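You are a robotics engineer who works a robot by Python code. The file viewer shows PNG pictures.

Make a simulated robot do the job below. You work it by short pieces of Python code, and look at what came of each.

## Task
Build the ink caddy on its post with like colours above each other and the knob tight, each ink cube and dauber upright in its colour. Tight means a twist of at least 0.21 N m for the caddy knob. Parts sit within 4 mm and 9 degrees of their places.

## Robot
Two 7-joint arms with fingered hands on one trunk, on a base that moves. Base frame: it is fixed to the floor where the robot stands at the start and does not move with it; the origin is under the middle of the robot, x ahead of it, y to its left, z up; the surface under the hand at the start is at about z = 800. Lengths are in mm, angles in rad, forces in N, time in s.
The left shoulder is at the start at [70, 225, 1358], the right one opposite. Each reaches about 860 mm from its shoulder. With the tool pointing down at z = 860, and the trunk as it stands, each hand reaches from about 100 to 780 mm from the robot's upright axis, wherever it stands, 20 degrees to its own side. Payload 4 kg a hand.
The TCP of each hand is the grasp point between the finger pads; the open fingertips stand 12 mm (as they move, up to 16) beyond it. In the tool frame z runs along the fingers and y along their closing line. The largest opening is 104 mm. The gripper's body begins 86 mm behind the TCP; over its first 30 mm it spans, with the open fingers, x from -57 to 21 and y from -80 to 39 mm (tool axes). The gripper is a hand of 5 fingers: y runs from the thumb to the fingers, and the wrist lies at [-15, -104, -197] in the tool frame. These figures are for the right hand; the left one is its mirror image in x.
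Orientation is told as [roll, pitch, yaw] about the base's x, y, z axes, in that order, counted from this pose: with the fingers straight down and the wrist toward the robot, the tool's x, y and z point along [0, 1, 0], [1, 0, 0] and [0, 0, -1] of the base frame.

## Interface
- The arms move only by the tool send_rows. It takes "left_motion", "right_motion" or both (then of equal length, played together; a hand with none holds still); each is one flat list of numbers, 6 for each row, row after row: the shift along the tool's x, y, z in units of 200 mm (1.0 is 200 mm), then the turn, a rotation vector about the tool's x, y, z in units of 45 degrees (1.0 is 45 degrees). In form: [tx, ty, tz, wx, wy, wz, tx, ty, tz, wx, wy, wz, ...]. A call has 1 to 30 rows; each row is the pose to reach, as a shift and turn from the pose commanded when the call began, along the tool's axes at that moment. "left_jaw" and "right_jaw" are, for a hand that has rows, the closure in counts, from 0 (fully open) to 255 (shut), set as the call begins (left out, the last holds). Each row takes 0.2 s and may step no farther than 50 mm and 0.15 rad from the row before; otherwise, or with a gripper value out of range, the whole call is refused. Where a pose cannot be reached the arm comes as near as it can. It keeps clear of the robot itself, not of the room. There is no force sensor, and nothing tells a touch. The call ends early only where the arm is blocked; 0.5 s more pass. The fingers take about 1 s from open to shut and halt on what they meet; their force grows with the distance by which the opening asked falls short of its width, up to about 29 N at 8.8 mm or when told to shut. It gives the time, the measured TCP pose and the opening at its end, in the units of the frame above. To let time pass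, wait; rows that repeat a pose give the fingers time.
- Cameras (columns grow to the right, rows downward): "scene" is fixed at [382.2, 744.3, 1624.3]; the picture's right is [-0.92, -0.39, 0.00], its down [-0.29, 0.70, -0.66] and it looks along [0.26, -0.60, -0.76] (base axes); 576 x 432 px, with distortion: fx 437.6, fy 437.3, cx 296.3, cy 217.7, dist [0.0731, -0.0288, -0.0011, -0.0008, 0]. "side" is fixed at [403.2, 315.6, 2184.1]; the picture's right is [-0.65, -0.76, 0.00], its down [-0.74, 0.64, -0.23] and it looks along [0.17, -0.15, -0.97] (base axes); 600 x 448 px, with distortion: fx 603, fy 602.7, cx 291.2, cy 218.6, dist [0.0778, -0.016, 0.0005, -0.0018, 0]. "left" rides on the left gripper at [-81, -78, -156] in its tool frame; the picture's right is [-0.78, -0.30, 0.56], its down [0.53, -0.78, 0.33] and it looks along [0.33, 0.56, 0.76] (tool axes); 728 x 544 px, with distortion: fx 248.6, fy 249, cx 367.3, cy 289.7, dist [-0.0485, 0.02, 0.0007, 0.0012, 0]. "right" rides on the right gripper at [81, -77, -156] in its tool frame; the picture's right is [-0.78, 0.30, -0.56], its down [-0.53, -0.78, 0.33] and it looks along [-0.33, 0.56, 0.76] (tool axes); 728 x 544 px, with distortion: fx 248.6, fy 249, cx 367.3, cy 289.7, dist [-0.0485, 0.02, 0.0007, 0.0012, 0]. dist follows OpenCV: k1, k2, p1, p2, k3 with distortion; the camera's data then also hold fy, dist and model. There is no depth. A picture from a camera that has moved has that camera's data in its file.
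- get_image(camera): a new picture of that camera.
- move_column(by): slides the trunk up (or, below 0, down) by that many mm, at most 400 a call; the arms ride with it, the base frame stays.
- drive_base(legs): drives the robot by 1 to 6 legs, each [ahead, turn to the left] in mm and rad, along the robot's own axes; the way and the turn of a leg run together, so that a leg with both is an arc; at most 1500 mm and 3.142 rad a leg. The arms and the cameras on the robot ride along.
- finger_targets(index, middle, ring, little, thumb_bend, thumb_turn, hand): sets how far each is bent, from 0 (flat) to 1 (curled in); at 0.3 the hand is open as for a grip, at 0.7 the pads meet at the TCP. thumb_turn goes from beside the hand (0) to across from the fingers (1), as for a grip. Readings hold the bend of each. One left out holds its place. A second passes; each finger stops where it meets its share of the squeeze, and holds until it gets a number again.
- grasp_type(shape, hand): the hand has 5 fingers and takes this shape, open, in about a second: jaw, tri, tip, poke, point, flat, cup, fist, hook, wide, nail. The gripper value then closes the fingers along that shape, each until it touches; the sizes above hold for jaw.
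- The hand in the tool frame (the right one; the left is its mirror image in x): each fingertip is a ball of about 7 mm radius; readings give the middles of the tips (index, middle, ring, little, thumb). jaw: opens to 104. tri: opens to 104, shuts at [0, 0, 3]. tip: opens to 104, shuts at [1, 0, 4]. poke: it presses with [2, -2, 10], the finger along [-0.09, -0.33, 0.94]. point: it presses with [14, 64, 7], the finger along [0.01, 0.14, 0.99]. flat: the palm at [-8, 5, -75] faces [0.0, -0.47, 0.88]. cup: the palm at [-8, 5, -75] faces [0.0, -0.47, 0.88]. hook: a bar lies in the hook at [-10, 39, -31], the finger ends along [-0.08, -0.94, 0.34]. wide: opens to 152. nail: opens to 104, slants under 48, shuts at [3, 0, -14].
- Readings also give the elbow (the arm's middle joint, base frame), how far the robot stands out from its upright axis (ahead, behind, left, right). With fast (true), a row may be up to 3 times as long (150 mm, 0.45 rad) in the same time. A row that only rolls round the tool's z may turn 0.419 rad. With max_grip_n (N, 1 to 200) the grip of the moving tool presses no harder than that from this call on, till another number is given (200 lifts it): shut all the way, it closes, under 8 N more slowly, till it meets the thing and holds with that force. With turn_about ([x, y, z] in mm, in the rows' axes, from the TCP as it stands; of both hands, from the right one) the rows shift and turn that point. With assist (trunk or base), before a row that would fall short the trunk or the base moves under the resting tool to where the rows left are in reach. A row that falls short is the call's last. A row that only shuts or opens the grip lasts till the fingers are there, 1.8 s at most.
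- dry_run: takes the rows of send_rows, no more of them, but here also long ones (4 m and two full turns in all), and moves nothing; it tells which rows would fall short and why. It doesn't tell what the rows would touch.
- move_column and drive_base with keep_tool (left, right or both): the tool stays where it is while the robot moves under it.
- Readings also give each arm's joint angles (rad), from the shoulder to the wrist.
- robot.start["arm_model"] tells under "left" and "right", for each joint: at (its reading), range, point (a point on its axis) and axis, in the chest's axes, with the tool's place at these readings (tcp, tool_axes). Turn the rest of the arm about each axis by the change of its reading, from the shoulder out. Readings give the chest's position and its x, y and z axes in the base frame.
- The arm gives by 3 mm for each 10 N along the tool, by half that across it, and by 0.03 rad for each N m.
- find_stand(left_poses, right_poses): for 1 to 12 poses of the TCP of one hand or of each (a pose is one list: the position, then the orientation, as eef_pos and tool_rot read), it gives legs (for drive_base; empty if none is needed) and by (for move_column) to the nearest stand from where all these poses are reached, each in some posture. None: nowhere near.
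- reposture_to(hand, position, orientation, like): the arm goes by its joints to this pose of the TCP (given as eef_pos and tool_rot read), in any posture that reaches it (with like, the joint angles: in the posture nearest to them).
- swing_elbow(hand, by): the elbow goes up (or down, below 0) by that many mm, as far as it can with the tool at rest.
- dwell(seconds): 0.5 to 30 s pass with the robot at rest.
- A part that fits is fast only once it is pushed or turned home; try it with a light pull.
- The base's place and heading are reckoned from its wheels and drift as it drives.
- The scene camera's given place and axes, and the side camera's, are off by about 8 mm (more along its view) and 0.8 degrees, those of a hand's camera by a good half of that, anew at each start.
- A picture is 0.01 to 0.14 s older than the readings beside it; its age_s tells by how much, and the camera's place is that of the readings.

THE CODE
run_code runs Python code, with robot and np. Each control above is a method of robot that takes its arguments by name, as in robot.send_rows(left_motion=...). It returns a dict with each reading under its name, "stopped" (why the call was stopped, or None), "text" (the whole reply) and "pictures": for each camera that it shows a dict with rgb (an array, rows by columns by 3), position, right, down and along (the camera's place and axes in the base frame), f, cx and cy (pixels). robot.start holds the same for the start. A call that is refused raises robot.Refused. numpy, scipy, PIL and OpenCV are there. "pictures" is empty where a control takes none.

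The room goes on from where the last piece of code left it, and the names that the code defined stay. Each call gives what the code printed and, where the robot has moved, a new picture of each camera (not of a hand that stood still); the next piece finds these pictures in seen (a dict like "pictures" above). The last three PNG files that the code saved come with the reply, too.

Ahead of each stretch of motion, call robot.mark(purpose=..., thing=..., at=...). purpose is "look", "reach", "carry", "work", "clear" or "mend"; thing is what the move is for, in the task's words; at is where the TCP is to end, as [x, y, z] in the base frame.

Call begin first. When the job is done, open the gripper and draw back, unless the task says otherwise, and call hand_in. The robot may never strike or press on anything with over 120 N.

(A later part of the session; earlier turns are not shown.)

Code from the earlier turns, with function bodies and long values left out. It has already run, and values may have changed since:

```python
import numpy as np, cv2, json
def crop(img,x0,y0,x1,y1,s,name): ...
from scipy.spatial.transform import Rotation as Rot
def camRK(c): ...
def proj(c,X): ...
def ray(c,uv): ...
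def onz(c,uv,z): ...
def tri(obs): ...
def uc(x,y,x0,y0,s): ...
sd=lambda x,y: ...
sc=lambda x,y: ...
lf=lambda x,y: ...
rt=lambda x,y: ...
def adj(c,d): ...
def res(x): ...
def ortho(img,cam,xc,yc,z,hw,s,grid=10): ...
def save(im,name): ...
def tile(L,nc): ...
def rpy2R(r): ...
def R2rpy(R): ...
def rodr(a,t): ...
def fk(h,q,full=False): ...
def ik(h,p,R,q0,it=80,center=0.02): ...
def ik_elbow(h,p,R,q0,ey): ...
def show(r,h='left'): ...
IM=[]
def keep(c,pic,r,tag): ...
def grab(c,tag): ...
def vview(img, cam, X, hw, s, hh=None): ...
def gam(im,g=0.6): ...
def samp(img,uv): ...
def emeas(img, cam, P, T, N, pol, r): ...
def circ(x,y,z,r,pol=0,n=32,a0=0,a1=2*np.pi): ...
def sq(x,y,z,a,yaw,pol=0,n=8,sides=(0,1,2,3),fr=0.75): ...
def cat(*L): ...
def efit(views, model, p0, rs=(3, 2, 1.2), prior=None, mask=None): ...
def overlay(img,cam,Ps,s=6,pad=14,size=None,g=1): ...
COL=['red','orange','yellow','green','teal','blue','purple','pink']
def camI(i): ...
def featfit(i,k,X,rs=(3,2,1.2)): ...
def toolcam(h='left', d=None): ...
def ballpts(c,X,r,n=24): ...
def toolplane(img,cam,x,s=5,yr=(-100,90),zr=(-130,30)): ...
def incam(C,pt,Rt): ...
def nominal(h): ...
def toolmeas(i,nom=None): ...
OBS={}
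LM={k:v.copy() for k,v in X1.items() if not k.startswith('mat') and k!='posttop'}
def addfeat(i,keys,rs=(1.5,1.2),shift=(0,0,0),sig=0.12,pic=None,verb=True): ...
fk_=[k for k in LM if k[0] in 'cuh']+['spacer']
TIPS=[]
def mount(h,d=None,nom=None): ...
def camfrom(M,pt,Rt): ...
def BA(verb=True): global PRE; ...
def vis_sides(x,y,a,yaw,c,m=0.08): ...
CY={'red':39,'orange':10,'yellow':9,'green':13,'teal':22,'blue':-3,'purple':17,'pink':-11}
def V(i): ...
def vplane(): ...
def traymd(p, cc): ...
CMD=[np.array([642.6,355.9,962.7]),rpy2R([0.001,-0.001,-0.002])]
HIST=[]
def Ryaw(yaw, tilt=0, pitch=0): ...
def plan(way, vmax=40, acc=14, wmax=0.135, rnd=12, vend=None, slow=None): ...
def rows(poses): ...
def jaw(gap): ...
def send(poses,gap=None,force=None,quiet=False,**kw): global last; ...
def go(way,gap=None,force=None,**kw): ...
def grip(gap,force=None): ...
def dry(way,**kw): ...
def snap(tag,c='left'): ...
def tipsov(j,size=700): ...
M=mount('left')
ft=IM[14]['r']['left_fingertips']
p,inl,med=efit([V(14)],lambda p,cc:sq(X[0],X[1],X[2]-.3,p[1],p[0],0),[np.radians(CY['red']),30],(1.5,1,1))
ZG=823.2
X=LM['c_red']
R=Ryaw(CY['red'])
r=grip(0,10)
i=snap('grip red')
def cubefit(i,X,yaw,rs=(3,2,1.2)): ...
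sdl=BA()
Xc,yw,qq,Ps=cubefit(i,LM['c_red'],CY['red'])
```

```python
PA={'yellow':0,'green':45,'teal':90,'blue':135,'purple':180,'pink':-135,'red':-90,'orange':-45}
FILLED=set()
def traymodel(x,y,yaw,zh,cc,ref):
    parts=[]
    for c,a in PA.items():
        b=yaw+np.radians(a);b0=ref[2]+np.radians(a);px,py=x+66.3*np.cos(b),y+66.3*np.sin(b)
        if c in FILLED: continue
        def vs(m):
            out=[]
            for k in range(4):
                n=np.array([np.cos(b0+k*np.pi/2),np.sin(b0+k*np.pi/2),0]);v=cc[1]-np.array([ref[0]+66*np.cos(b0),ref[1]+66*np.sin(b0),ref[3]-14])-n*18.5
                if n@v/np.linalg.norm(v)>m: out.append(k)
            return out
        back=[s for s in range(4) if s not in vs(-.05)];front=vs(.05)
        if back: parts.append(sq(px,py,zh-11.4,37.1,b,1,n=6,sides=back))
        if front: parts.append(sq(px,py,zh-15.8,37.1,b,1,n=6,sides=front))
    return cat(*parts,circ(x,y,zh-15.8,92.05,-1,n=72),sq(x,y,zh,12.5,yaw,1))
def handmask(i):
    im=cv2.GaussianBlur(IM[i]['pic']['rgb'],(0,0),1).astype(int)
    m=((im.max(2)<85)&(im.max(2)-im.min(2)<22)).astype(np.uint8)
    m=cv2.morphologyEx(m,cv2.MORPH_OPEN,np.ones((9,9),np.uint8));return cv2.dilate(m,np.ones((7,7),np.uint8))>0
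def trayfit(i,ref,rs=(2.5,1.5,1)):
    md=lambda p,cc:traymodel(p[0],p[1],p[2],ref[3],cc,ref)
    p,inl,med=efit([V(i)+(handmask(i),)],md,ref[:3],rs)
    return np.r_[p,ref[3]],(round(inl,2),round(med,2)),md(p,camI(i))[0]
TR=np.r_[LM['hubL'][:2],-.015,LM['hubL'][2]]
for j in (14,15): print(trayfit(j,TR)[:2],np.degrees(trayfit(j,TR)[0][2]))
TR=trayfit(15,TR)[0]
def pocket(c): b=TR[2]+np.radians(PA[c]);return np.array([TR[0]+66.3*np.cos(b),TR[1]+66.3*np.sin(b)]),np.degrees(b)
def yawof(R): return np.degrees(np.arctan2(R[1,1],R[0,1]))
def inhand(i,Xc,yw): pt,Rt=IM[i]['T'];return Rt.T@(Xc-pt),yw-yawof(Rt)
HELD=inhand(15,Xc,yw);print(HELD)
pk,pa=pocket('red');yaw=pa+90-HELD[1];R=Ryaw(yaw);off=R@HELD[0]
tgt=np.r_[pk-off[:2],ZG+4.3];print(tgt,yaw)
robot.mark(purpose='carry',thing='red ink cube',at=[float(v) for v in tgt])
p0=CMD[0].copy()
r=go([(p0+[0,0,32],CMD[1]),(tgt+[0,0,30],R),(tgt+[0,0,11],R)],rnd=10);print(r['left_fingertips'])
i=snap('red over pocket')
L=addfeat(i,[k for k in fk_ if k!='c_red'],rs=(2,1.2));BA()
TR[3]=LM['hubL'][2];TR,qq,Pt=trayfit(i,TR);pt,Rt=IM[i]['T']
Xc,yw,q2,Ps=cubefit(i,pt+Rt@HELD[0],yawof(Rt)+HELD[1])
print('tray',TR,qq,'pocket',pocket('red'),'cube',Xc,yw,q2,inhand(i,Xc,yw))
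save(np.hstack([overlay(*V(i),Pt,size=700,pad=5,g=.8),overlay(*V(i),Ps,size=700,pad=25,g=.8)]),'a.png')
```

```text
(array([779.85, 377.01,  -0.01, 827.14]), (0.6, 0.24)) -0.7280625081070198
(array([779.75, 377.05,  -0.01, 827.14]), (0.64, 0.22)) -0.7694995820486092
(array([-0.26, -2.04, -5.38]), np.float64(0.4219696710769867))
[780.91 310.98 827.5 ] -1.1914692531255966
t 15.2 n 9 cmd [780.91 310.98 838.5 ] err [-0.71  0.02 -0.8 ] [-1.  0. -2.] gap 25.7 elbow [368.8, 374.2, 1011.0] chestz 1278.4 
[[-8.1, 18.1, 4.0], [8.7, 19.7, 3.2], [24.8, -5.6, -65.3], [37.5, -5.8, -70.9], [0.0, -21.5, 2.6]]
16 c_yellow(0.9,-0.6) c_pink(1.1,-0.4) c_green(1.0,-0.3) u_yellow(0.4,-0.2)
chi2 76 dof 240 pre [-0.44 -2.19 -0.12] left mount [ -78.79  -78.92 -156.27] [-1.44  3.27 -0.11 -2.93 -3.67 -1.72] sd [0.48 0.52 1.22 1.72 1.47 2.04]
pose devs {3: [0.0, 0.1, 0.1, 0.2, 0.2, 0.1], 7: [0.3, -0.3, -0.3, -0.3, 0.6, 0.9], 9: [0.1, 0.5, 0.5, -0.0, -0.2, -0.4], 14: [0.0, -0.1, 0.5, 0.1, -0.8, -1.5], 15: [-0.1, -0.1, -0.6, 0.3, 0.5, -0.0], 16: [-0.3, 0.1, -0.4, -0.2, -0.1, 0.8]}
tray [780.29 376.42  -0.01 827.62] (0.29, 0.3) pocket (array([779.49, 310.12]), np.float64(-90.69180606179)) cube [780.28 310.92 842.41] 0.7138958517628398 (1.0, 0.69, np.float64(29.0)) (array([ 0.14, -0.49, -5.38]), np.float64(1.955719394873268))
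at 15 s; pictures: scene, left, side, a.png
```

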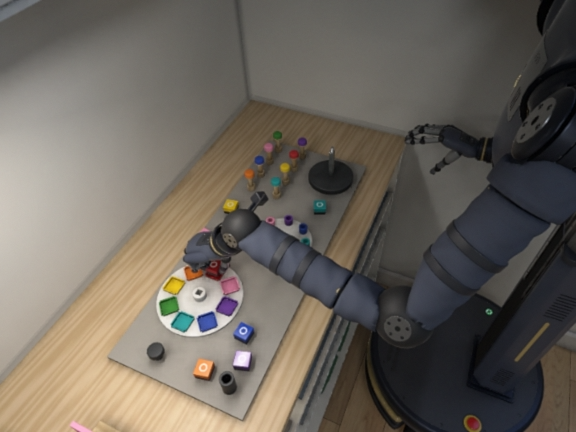

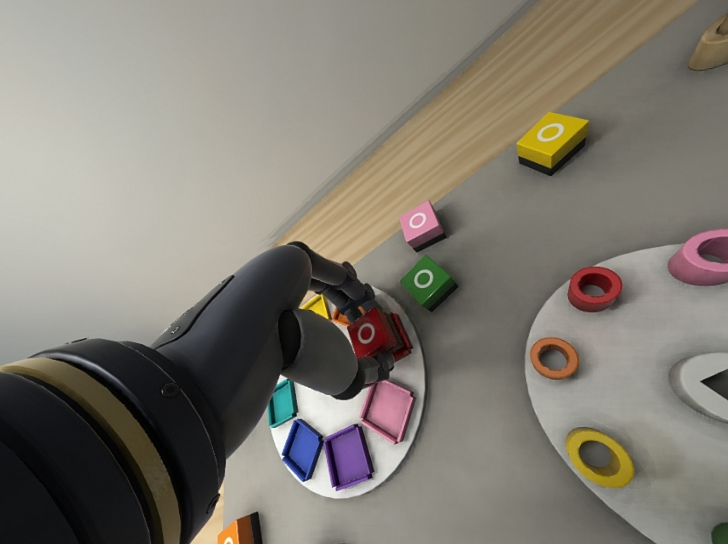

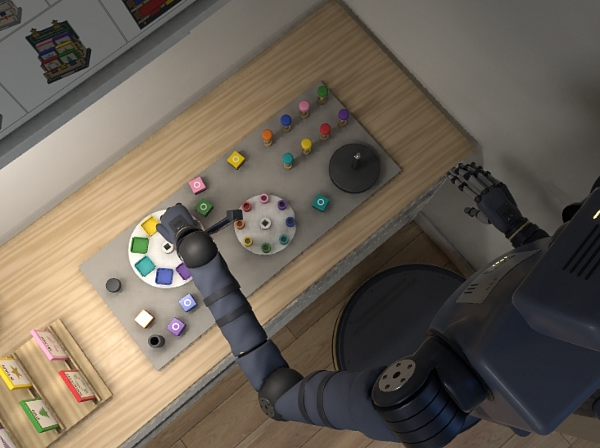

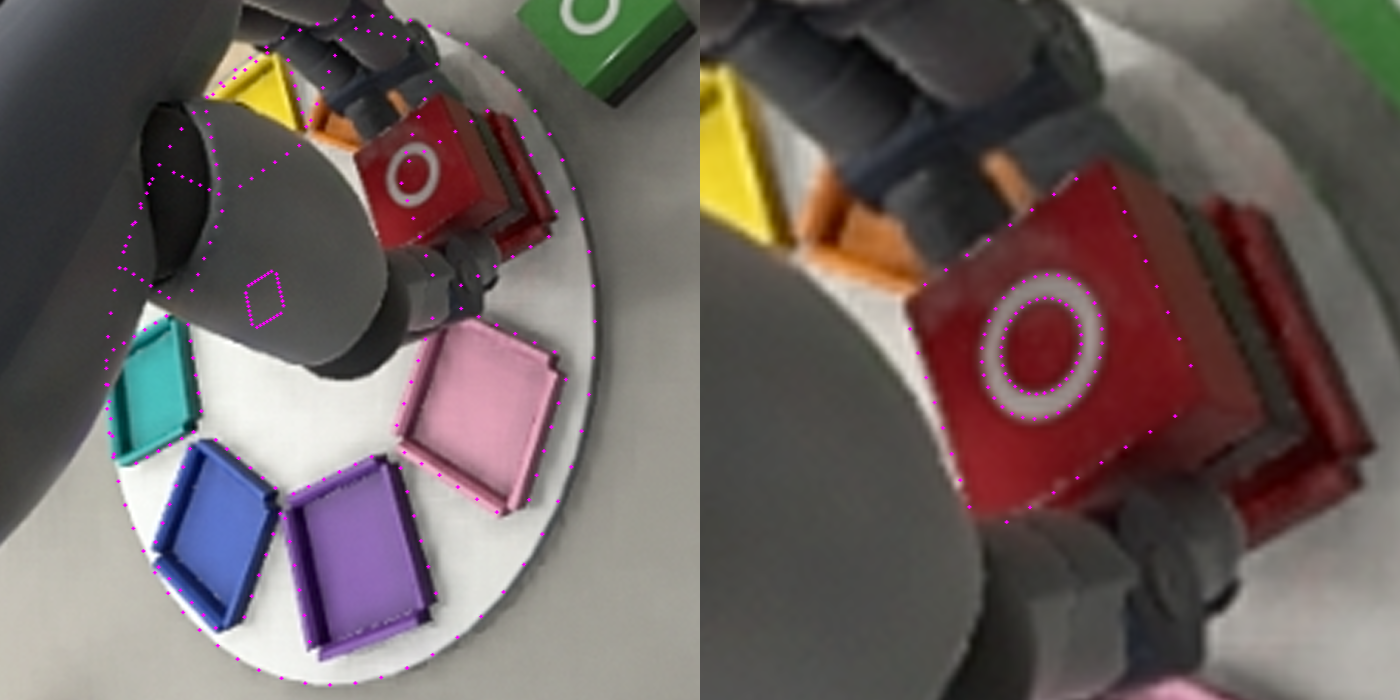

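```python
pk,pa=pocket('red');d=np.r_[pk-Xc[:2],0];R=Ryaw(yawof(CMD[1])+(pa+90-yw));p=CMD[0]+d
r=go([(p+[0,0,-3],R),(np.r_[p[:2],827.9],R)],rnd=2,acc=6);print(r['left_fingertips'])
i=snap('red in pocket')
robot.mark(purpose='clear',thing='red ink cube',at=[float(v) for v in CMD[0]+[0,0,40]])
r=grip(42);print(r['left_fingertips'])
j=snap('red released')
for k in (i,j):
    addfeat(k,[k for k in fk_ if k!='c_red'],rs=(2,1.2))
BA()
L=[]
for k in (i,j):
    Xc,yw,q2,Ps=cubefit(k,np.r_[pk,LM['c_green'][2]+4.2],0);print(Xc,yw,q2,pocket('red'),inhand(k,Xc,yw));L.append(overlay(*V(k),Ps,size=700,pad=25,g=.7))
save(np.hstack(L),'a.png')
```

```text
t 16.1 n 3 cmd [780.12 310.18 827.9 ] err [0.18 0.22 4.1 ] [-1. -8.  0.] gap 26.6 elbow [367.9, 374.9, 1011.0] chestz 1278.7 
[[-8.1, 18.1, 4.0], [8.8, 18.0, 2.6], [24.8, -5.6, -65.3], [37.5, -5.8, -70.9], [0.0, -21.5, 2.6]]
t 17.6 n 1 cmd [780.12 310.18 827.9 ] err [-1.62 -0.58  0.2 ] [-1. -4.  0.] gap 43.1 elbow [367.9, 374.9, 1011.0] chestz 1278.4 
[[-7.7, 28.1, 3.8], [9.2, 29.2, 3.9], [24.9, -7.6, -58.0], [36.7, -8.8, -61.9], [0.1, -29.1, 3.3]]
17 c_yellow(-0.8,0.4) c_pink(-0.7,-0.3) c_green(-0.5,-0.5) u_yellow(0.3,-0.3)
18 c_yellow(-0.7,0.2) c_pink(-0.5,-0.1) c_green(-0.4,-0.1) u_yellow(-0.2,0.0)
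chi2 79 dof 256 pre [-0.62 -2.1  -0.21] left mount [ -78.68  -78.88 -156.18] [-1.55  3.33 -0.24 -3.   -4.03 -1.97] sd [0.47 0.49 1.14 1.59 1.35 1.88]
pose devs {9: [0.0, 0.5, 0.4, 0.1, -0.2, -0.4], 14: [0.0, -0.1, 0.4, 0.1, -0.8, -1.6], 15: [-0.1, -0.2, -0.7, 0.3, 0.6, -0.1], 16: [-0.4, 0.0, -0.6, 0.1, -0.1, 0.7], 17: [-0.1, 0.2, 0.6, -0.3, 0.1, 0.0], 18: [0.3, -0.0, -0.0, -0.4, -0.2, 0.4]}
[781.62 312.84 832.35] -0.6746942797012758 (1.0, 0.88, np.float64(29.8)) (array([779.49, 310.12]), np.float64(-90.69180606179)) (array([ 2.46,  1.43, -1.28]), np.float64(1.8899047060498575))
[782.37 312.68 832.35] 1.5020797212292087 (1.0, 0.81, np.float64(28.8)) (array([779.49, 310.12]), np.float64(-90.69180606179)) (array([ 2.88,  2.67, -3.97]), np.float64(4.04929589207341))
at 18 s; pictures: scene, left, side, a.png
```

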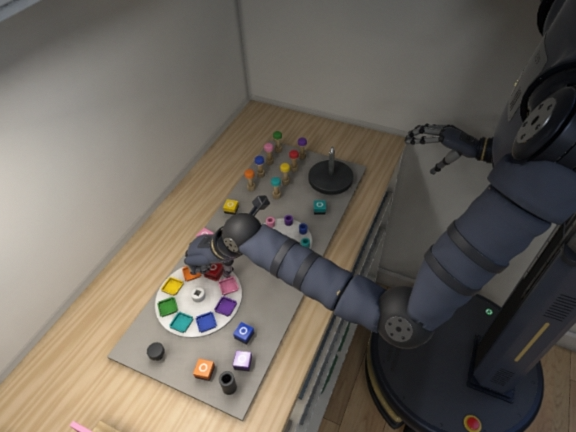

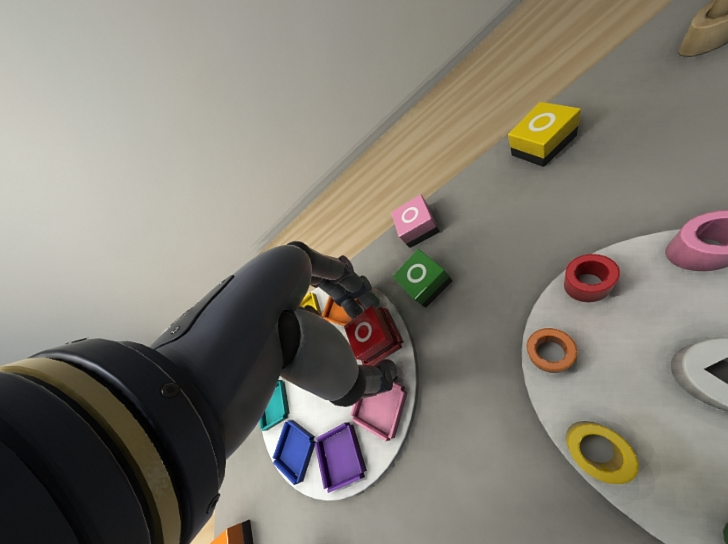

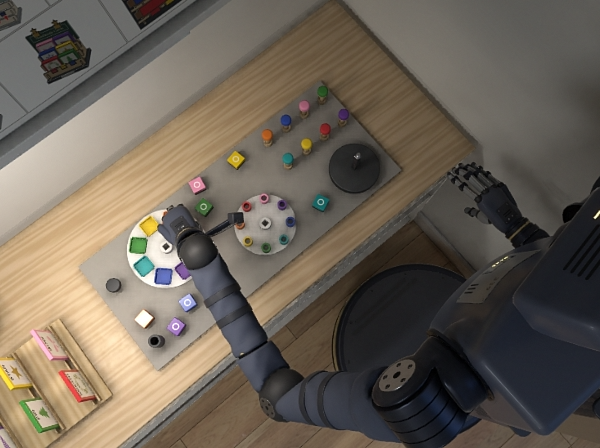

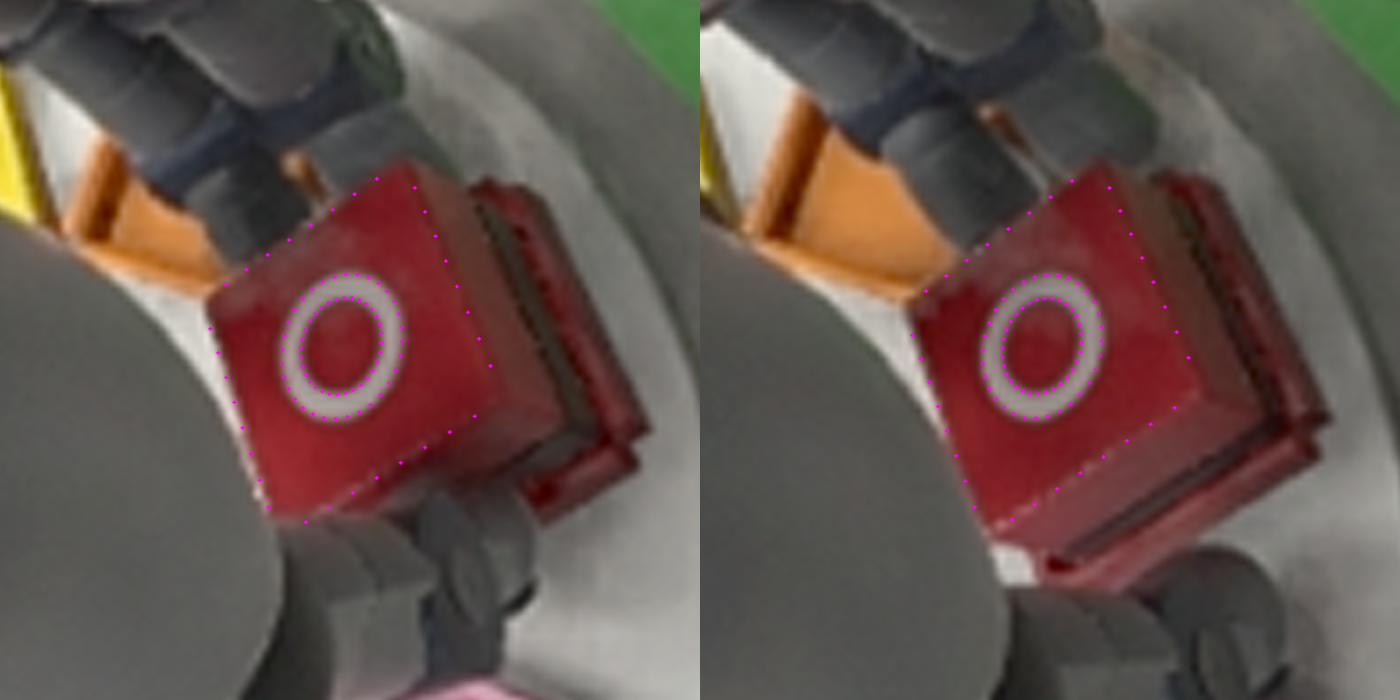

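```python
def pkview(i,c,size=450):
    pk,pa=pocket(c);return np.r_[pk,TR[3]-12]
zh=LM['hubL'][2];print(zh,LM['c_green'])
L=[]
for c,ii in (('pink',(14,15,16)),('purple',(9,7,16)),('red',(9,14,15))):
    pk,pa=pocket(c)
    for i in ii:
        Ps=np.vstack([sq(pk[0],pk[1],zh-16,36,np.radians(pa),n=2,fr=1)[0],sq(pk[0],pk[1],zh-9,38,np.radians(pa),n=2,fr=1)[0]])
        L.append(overlay(*V(i),Ps,size=450,pad=4,g=.8))
save(tile(L,3),'a.png')
```

```text
827.3327752527073 [799.99 256.08 828.15]
at 18 s; pictures: a.png
```

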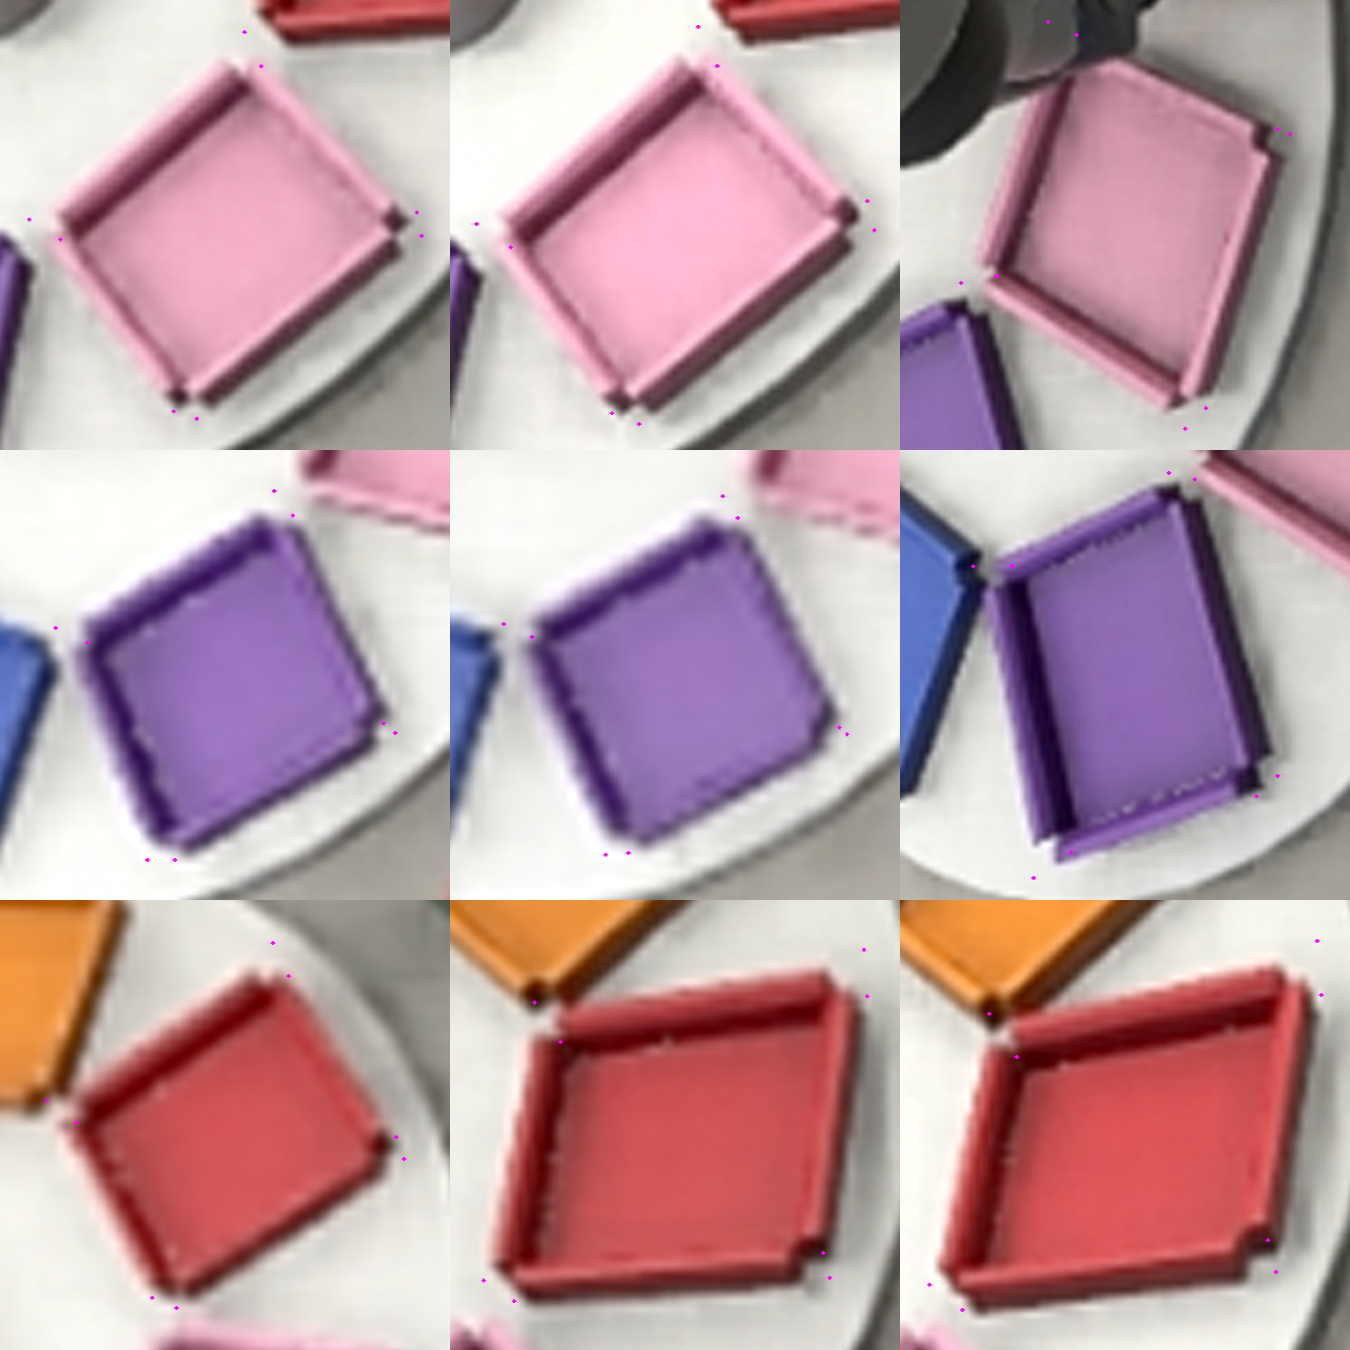

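```python
PG=[38,9.5,36,15.8,92.05]  # top size, top depth below hub, foot size, foot depth, plate radius
def traymodel(x,y,yaw,zh,cc,ref,G=None,filled=None):
    G=PG if G is None else G;parts=[]
    for c,a in PA.items():
        b=yaw+np.radians(a);b0=ref[2]+np.radians(a);px,py=x+66.3*np.cos(b),y+66.3*np.sin(b)
        dots=[]
        for k in range(4):
            n=np.array([np.cos(b0+k*np.pi/2),np.sin(b0+k*np.pi/2),0]);v=cc[1]-np.array([ref[0]+66*np.cos(b0),ref[1]+66*np.sin(b0),ref[3]-14])-n*18.5
            dots.append(n@v/np.linalg.norm(v))
        back=[k for k in range(4) if dots[k]<-.03];front=[k for k in range(4) if dots[k]>.2]
        if back and c not in (FILLED if filled is None else filled): parts.append(sq(px,py,zh-G[1],G[0],b,1,n=6,sides=back,fr=.65))
        if front: parts.append(sq(px,py,zh-G[3],G[2],b,1,n=6,sides=front,fr=.65))
    a=np.arange(72)/72*2*np.pi;far=np.cos(a)*(cc[1][0]-ref[0])+np.sin(a)*(cc[1][1]-ref[1])<1e9
    return cat(*parts,circ(x,y,zh-15.9,G[4],-1,n=72),sq(x,y,zh,12.5,yaw,1))
ref=np.r_[LM['hubL'][:2],-.013,zh]
md=lambda p,cc:traymodel(p[0],p[1],p[2],zh,cc,ref,p[3:],set())
p,inl,med=efit([V(i)+(handmask(i),) for i in (7,9,14,15,16)],md,np.r_[ref[:3],PG],(2,1.5,1,1));print(p,np.degrees(p[2]),inl,med);PG=list(p[3:])
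FILLED.add('red')
TR,qq,Pt=trayfit(18,np.r_[p[:2]+[0,2.5],p[2],zh],(3,2,1.2,1));print(TR,np.degrees(TR[2]),qq,pocket('red'))
save(np.hstack([overlay(*V(15),md(p,camI(15))[0],size=700,pad=5,g=.8),overlay(*V(18),Pt,size=700,pad=5,g=.8)]),'a.png')
print({k:v.round(1).tolist() for k,v in LM.items()})
```

```text
[779.76 376.56  -0.01  37.14  10.79  36.48  16.17  91.63] -0.7248628014247639 0.6742313323572474 0.14606448114893117
[782.1  378.43  -0.   827.33] -0.033190983264684344 (0.32, 0.22) (array([782.06, 312.13]), np.float64(-90.03319098326467))
{'c_yellow': [841.2, 126.5, 828.2], 'c_pink': [851.2, 234.9, 828.3], 'c_green': [800.0, 256.1, 828.1], 'c_teal': [632.8, 43.1, 828.2], 'c_red': [655.6, 347.3, 828.2], 'c_blue': [650.8, 419.5, 828.2], 'c_purple': [626.4, 471.1, 828.2], 'c_orange': [685.3, 513.4, 828.2], 'hubL': [779.8, 376.7, 827.3], 'hubS': [679.1, 172.4, 823.4], 'u_red': [736.9, 180.0, 829.1], 'u_pink': [725.3, 137.1, 829.1], 'u_purple': [686.8, 114.8, 829.1], 'u_blue': [643.8, 126.3, 829.1], 'u_teal': [621.5, 164.9, 829.1], 'u_green': [633.0, 207.9, 829.1], 'u_yellow': [671.7, 230.1, 829.2], 'u_orange': [714.7, 218.6, 829.1], 'd_orange': [828.5, 38.7, 861.3], 'd_blue': [828.2, -17.8, 861.3], 'd_pink': [827.0, -73.8, 861.3], 'd_green': [826.9, -129.5, 861.3], 'd_teal': [753.6, 39.5, 861.3], 'd_yellow': [753.0, -16.4, 861.3], 'd_red': [752.6, -73.2, 861.3], 'd_purple': [752.0, -129.2, 861.3], 'knob': [786.9, 519.4, 831.8], 'spacer': [628.1, 521.0, 850.6]}
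at 18 s; pictures: a.png
```

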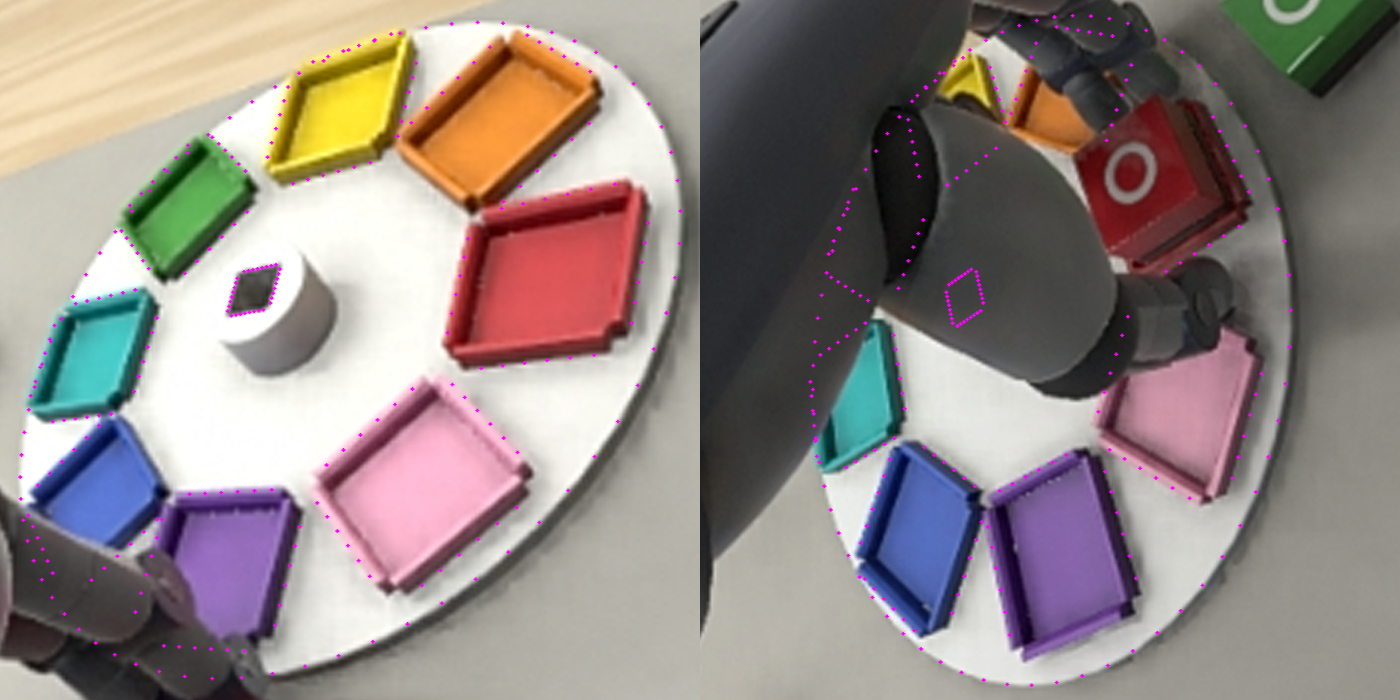

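```python
def xf(E,R,t): return E[0]@R.T+t,E[1]@R.T,E[2]@R.T,E[3]
def vline(x,y,z0,z1,nrm,pol=0,n=6):
    z=np.linspace(z0,z1,n);return np.stack([np.full(n,x),np.full(n,y),z],1),np.tile([0,0,1.],(n,1)),np.tile(nrm,(n,1)),np.full(n,pol)
def cube6(i,X,yaw,prior=(5,5,5,.2,.2,.2),rs=(2,1.2,1)):
    C=camI(i);Rz=rodr([0,0,1.],np.radians(yaw));v=Rz.T@(C[1]-X);ns=[np.array([np.cos(k*np.pi/2),np.sin(k*np.pi/2),0]) for k in range(4)]
    vs=[k for k in range(4) if ns[k]@v>25];bk=[k for k in range(4) if k not in vs]
    E=[circ(0,0,0,7.75,-1),circ(0,0,0,4.7,1),sq(0,0,-.3,29.7,0,0,sides=bk),sq(0,0,-13,30,0,-1,sides=vs),sq(0,0,-21,29.3,0,1,sides=vs)]
    for k in range(4):
        if (k in vs)!=((k+1)%4 in vs):
            c=(ns[k]+ns[(k+1)%4]);E.append(vline(14.8*c[0],14.8*c[1],-2,-12,c/1.414))
    E=cat(*E)
    md=lambda p,cc:xf(E,Rot.from_rotvec(p[3:]).as_matrix()@Rz,p[:3])
    p,inl,med=efit([V(i)],md,np.r_[X,0,0,0],rs,prior)
    Rc=Rot.from_rotvec(p[3:]).as_matrix()@Rz
    return p[:3],Rc,(round(inl,2),round(med,2)),md(p,C)[0]
L=[]
for i,yw in ((15,38),(16,0),(17,0)):
    pt,Rt=IM[i]['T'];Xc,Rc,qq,Ps=cube6(i,pt+Rt@np.array([0,-1,-5.4]),yw)
    print(i,Xc,'bottom',Xc-21*Rc[:,2],'tilt',np.degrees(Rc[:2,2]),'in tool',Rt.T@(Xc-pt),qq,'tool z',pt);L.append(overlay(*V(i),Ps,size=460,pad=8,g=.6))
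print(trayfit(17,np.r_[779.8,376.6,-.012,zh])[:2],trayfit(17,TR)[:2],trayfit(16,np.r_[779.8,376.6,-.012,zh])[:2])
save(np.hstack(L),'a.png')
```

```text
15 [653.62 346.7  826.33] bottom [653.77 346.36 805.34] tilt [-0.43  0.94] in tool [ 0.68 -1.13 -3.61] (0.6, 0.21) tool z [654.92 346.85 822.72]
16 [781.26 311.83 840.41] bottom [781.67 311.26 819.42] tilt [-1.12  1.56] in tool [ 1.2   0.54 -3.43] (0.69, 0.22) tool z [780.69 310.64 836.98]
17 [780.18 311.6  834.87] bottom [780.41 311.16 813.88] tilt [-0.63  1.18] in tool [ 1.15  0.07 -3.82] (0.6, 0.21) tool z [780.09 310.44 831.06]
(array([779.89, 376.37,  -0.01, 827.33]), (0.36, 0.25)) (array([779.93, 376.33,  -0.01, 827.33]), (0.36, 0.24)) (array([779.89, 376.42,  -0.01, 827.33]), (0.38, 0.22))
at 18 s; pictures: a.png
```

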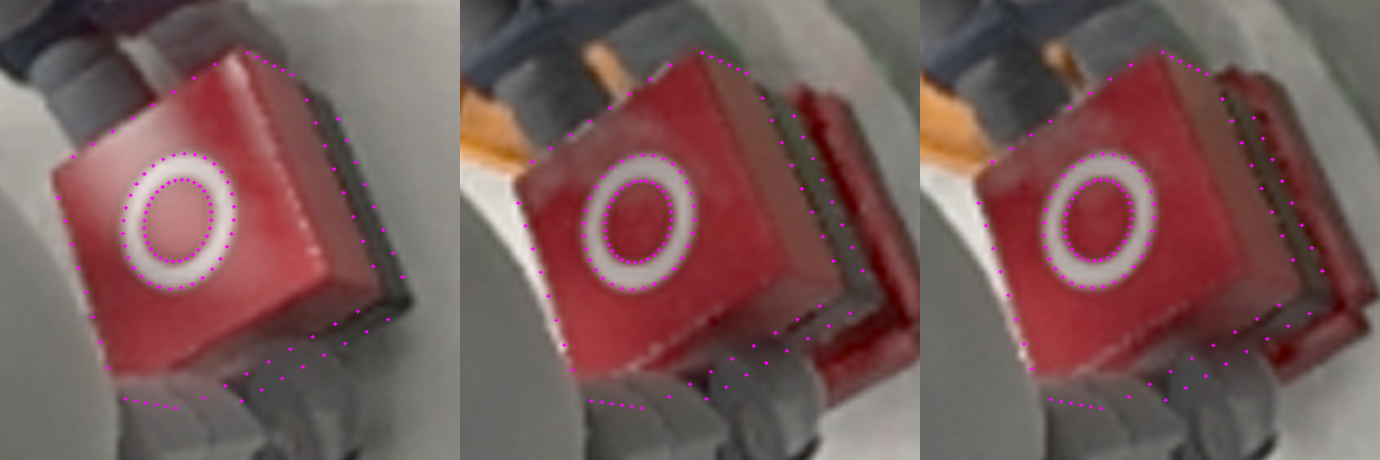

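```python
def retire(k): 
    if k in fk_: fk_.remove(k)
retire('c_red');retire('hubL')
for key in [(17,'hubL'),(18,'hubL')]: OBS.pop(key,None)
ZG=826.6;ZC=868;ZP=833.0
def refit_yaws():
    for c in COL:
        k='c_'+c
        if k not in fk_: continue
        X=LM[k];ii=[i for i,kk in OBS if kk==k and IM[i]['cam'] in('left','side') and (IM[i]['cam']=='left' or i==0)]
        p,inl,med=efit([V(i) for i in ii],lambda p,cc:sq(X[0],X[1],X[2]-.3,p[1],p[0],0),[np.radians(CY[c]),29.7],(1,1));CY[c]=np.degrees(p[0])
refit_yaws();print(CY)
def pick(c,k90=0,tilt=0,gap=44,zc=None,via=None):
    global HELD
    X=LM['c_'+c];yaw=CY[c]+90*k90;R=Ryaw(yaw,tilt);zc=zc or ZC
    t=np.r_[X[:2],ZG]+Ryaw(yaw)@[0,0.7,0]
    p0=CMD[0].copy();robot.mark(purpose='reach',thing=c+' ink cube',at=[float(v) for v in t])
    way=[(np.r_[p0[:2],zc],CMD[1])]+(via or [])+[(np.r_[t[:2],zc],R),(t,R)]
    go(way,gap=gap,rnd=11,slow=(8,7))
    r=grip(0,10);print(r['left_fingertips'][:2],r['left_fingertips'][4])
    retire('c_'+c);i=snap('grip '+c)
    addfeat(i,fk_,rs=(2,1.2));BA(False)
    pt,Rt=IM[i]['T'];Xc,yw,qq,Ps=cubefit(i,np.r_[pt[:2],X[2]],yaw);HELD=inhand(i,Xc,yw)
    print('img',i,'cube',Xc,'was',LM['c_'+c],'yaw',round(yw,1),qq,'held',HELD)
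    return i,Ps
i,Ps=pick('teal')
save(overlay(*V(i),Ps,size=600,pad=25,g=.7),'a.png')
save(gam(cv2.resize(IM[i]['pic']['rgb'][100:400,428:728],None,fx=4,fy=4,interpolation=cv2.INTER_CUBIC)),'b.png')
```

```text
{'red': np.float64(37.802858608350526), 'orange': np.float64(10.619491621680558), 'yellow': np.float64(10.327060026143707), 'green': np.float64(12.390043585471359), 'teal': np.float64(22.704442732104106), 'blue': np.float64(-4.533136946321824), 'purple': np.float64(16.834254651085654), 'pink': np.float64(-12.047625278350964)}
t 20.7 n 13 cmd [633.48  43.42 826.6 ] err [-1.18  0.18  1.3 ] [ 2. -1. -6.] gap 44.9 elbow [332.3, 250.3, 958.2] chestz 1278.7 
t 22.0 n 1 cmd [633.48  43.42 826.6 ] err [-1.08  0.18  1.4 ] [ 2. -1. -6.] gap 26.6 elbow [332.3, 250.3, 958.2] chestz 1278.7 
[[-8.6, 19.7, 3.6], [9.8, 18.8, 4.8]] [0.6, -22.4, 3.2]
19 c_yellow(-0.5,0.4) c_pink(-0.4,0.4) c_green(-0.4,0.8) c_orange(0.5,1.8)
img 19 cube [630.59  42.95 828.19] was [632.46  43.41 828.62] yaw 22.9 (0.92, 0.91, np.float64(28.9)) held (array([ 1.28, -1.98, -0.57]), np.float64(0.49214857971384873))
at 22 s; pictures: scene, left, side, a.png, b.png
```

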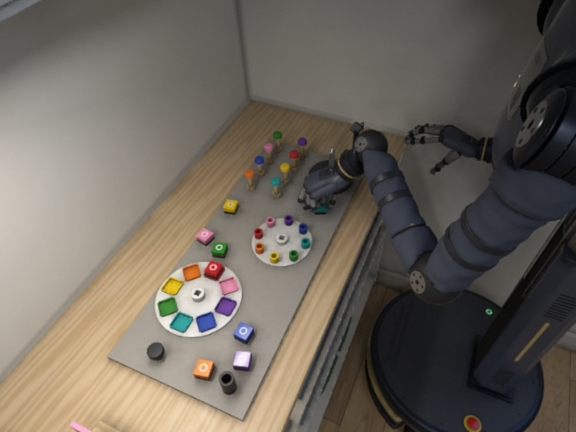

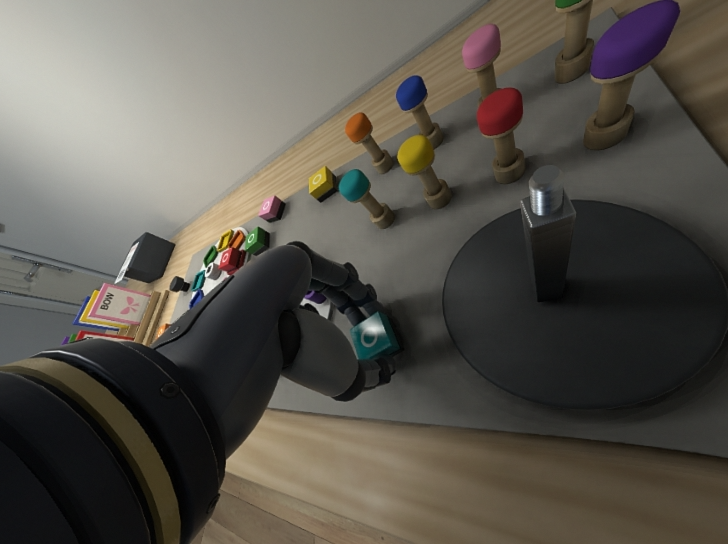

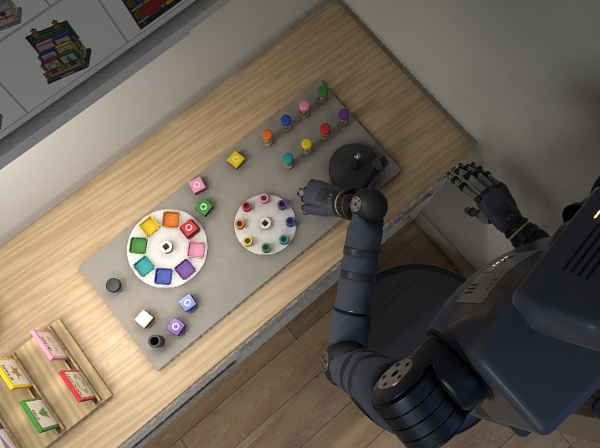

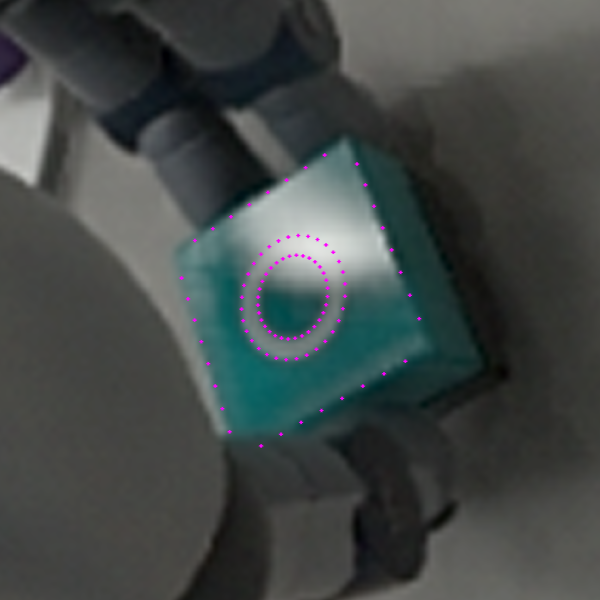

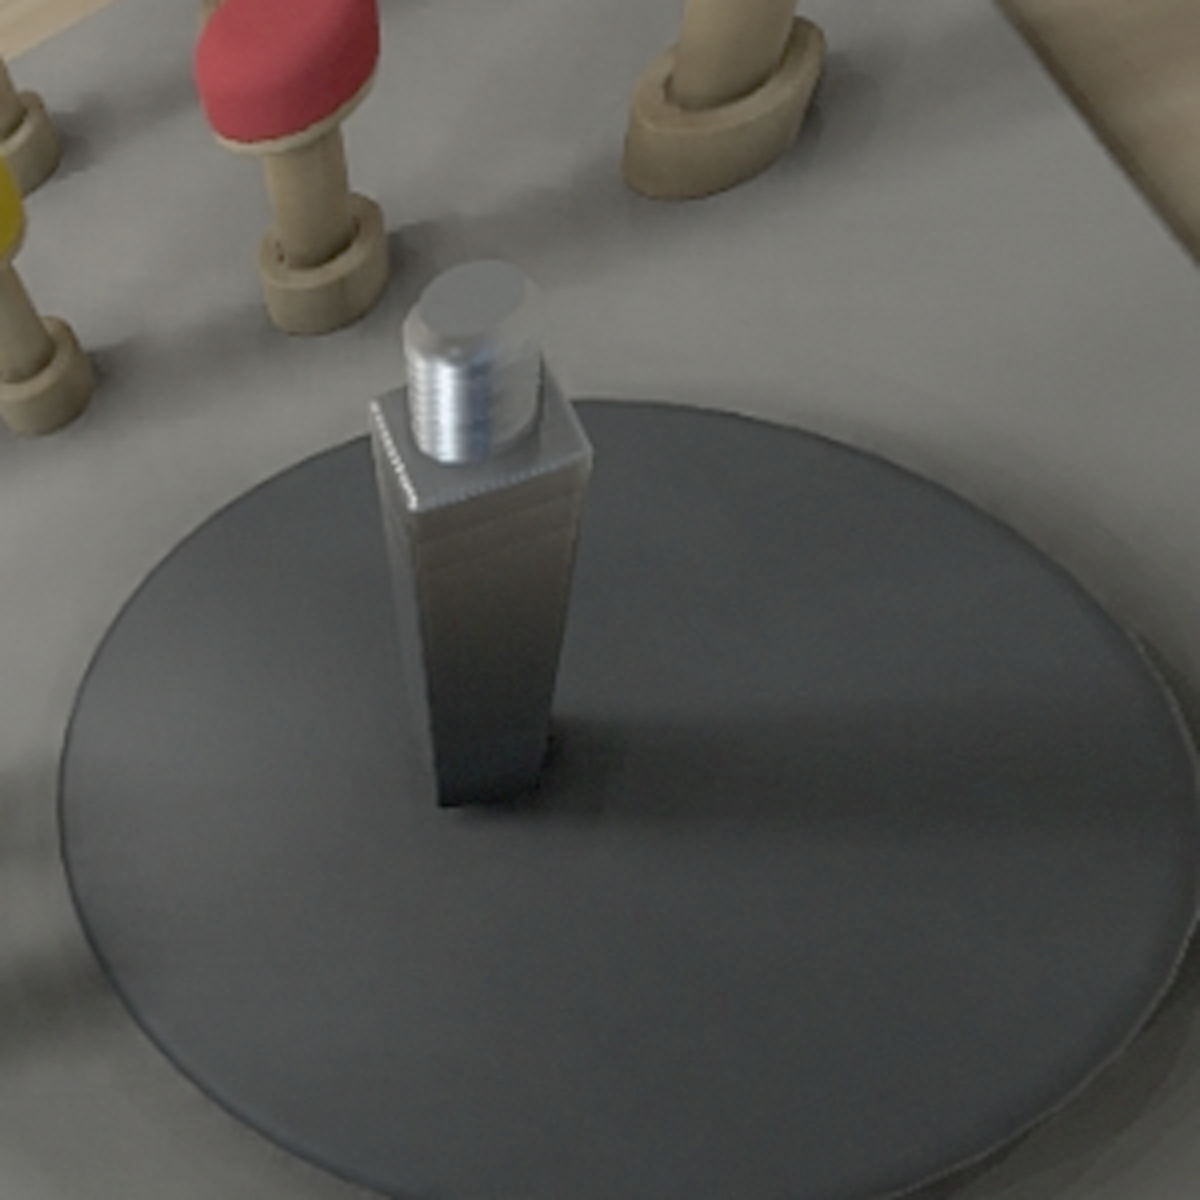

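```python
def carry(c,yaw0,tilt=0,via=None):
    global TR,HELD,CUR
    pk,pa=pocket(c);want=pa+90*round((yaw0-pa)/90)
    R=Ryaw(want-HELD[1],tilt);off=R@(HELD[0]+[0,1.0,0]);t=np.r_[pk-off[:2],ZP]
    robot.mark(purpose='carry',thing=c+' ink cube',at=[float(v) for v in t])
    p0=CMD[0].copy()
    r=go([(np.r_[p0[:2],ZC+2],CMD[1])]+(via or [])+[(np.r_[t[:2],ZC+2],R),(t+[0,0,8],R)],rnd=10)
    i=snap(c+' over pocket');addfeat(i,fk_,rs=(2,1.2));BA(False)
    TR[3]=LM['c_teal'][2]-0.9;TR,qq,Pt=trayfit(i,TR,(2,1.5,1));pt,Rt=IM[i]['T']
    Xc,yw,q2,Ps=cubefit(i,pt+Rt@HELD[0],want);pk,pa=pocket(c);want=pa+90*round((yaw0-pa)/90)
    CUR=dict(c=c,d=np.r_[pk-Xc[:2],0],dy=want-yw,tilt=tilt)
    print('img',i,'tray',TR,round(np.degrees(TR[2]),2),qq,'cube',Xc,q2,'held',inhand(i,Xc,yw),'corr',CUR)
    save(np.hstack([overlay(*V(i),Pt,size=600,pad=5,g=.8),overlay(*V(i),Ps,size=600,pad=25,g=.7)]),'a.png')
    return np.linalg.norm(CUR['d'])<3 and abs(CUR['dy'])<5 and q2[0]>.6
def lower():
    R=rodr([0,0,1.],np.radians(CUR['dy']))@CMD[1];p=CMD[0]+CUR['d']
    r=go([(p+[0,0,-2.5],R),(np.r_[p[:2],ZP],R)],rnd=2,acc=6)
    ez=HIST[-1][2][2]
    if ez>2.8: raise RuntimeError('held up')
    robot.mark(purpose='clear',thing=CUR['c']+' ink cube',at=[float(v) for v in np.r_[CMD[0][:2],ZC]])
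    r=grip(39);FILLED.add(CUR['c'])
    j=snap(CUR['c']+' released');addfeat(j,fk_,rs=(2,1.2),verb=False);BA(False)
    global TR
    TR,qq,Pt=trayfit(j,TR,(2,1.5,1));pk,pa=pocket(CUR['c'])
    Xc,yw,q2,Ps=cubefit(j,np.r_[pk,TR[3]+5.1],pa+90*round((yawof(CMD[1])-pa)/90))
    print('img',j,'tray',TR,round(np.degrees(TR[2]),2),qq,'cube off pocket',Xc[:2]-pk,round((yw-pa+45)%90-45,1),q2)
    save(overlay(*V(j),Ps,size=500,pad=25,g=.7),'b.png')
    return np.linalg.norm(Xc[:2]-pk)<2
ok=carry('teal',0);print(ok)
```

```text
t 25.7 n 16 cmd [783.11 443.44 841.  ] err [-1.21 -1.74 -0.4 ] [-5.  0.  0.] gap 26.9 elbow [366.3, 450.2, 1070.2] chestz 1278.6 
20 c_pink(1.1,-1.8) c_green(0.8,-1.7) c_orange(0.8,-0.4)
img 20 tray [781.87 378.28  -0.   827.95] -0.14 (0.52, 0.27) cube [782.07 444.4  841.13] (1.0, 0.91, np.float64(29.2)) held (array([ 1.63, -0.41, -0.57]), np.float64(0.8222404383610221)) corr {'c': 'teal', 'd': array([-0.03,  0.19,  0.  ]), 'dy': np.float64(-0.5126159503910293), 'tilt': 0}
True
at 26 s; pictures: scene, left, side, a.png
```

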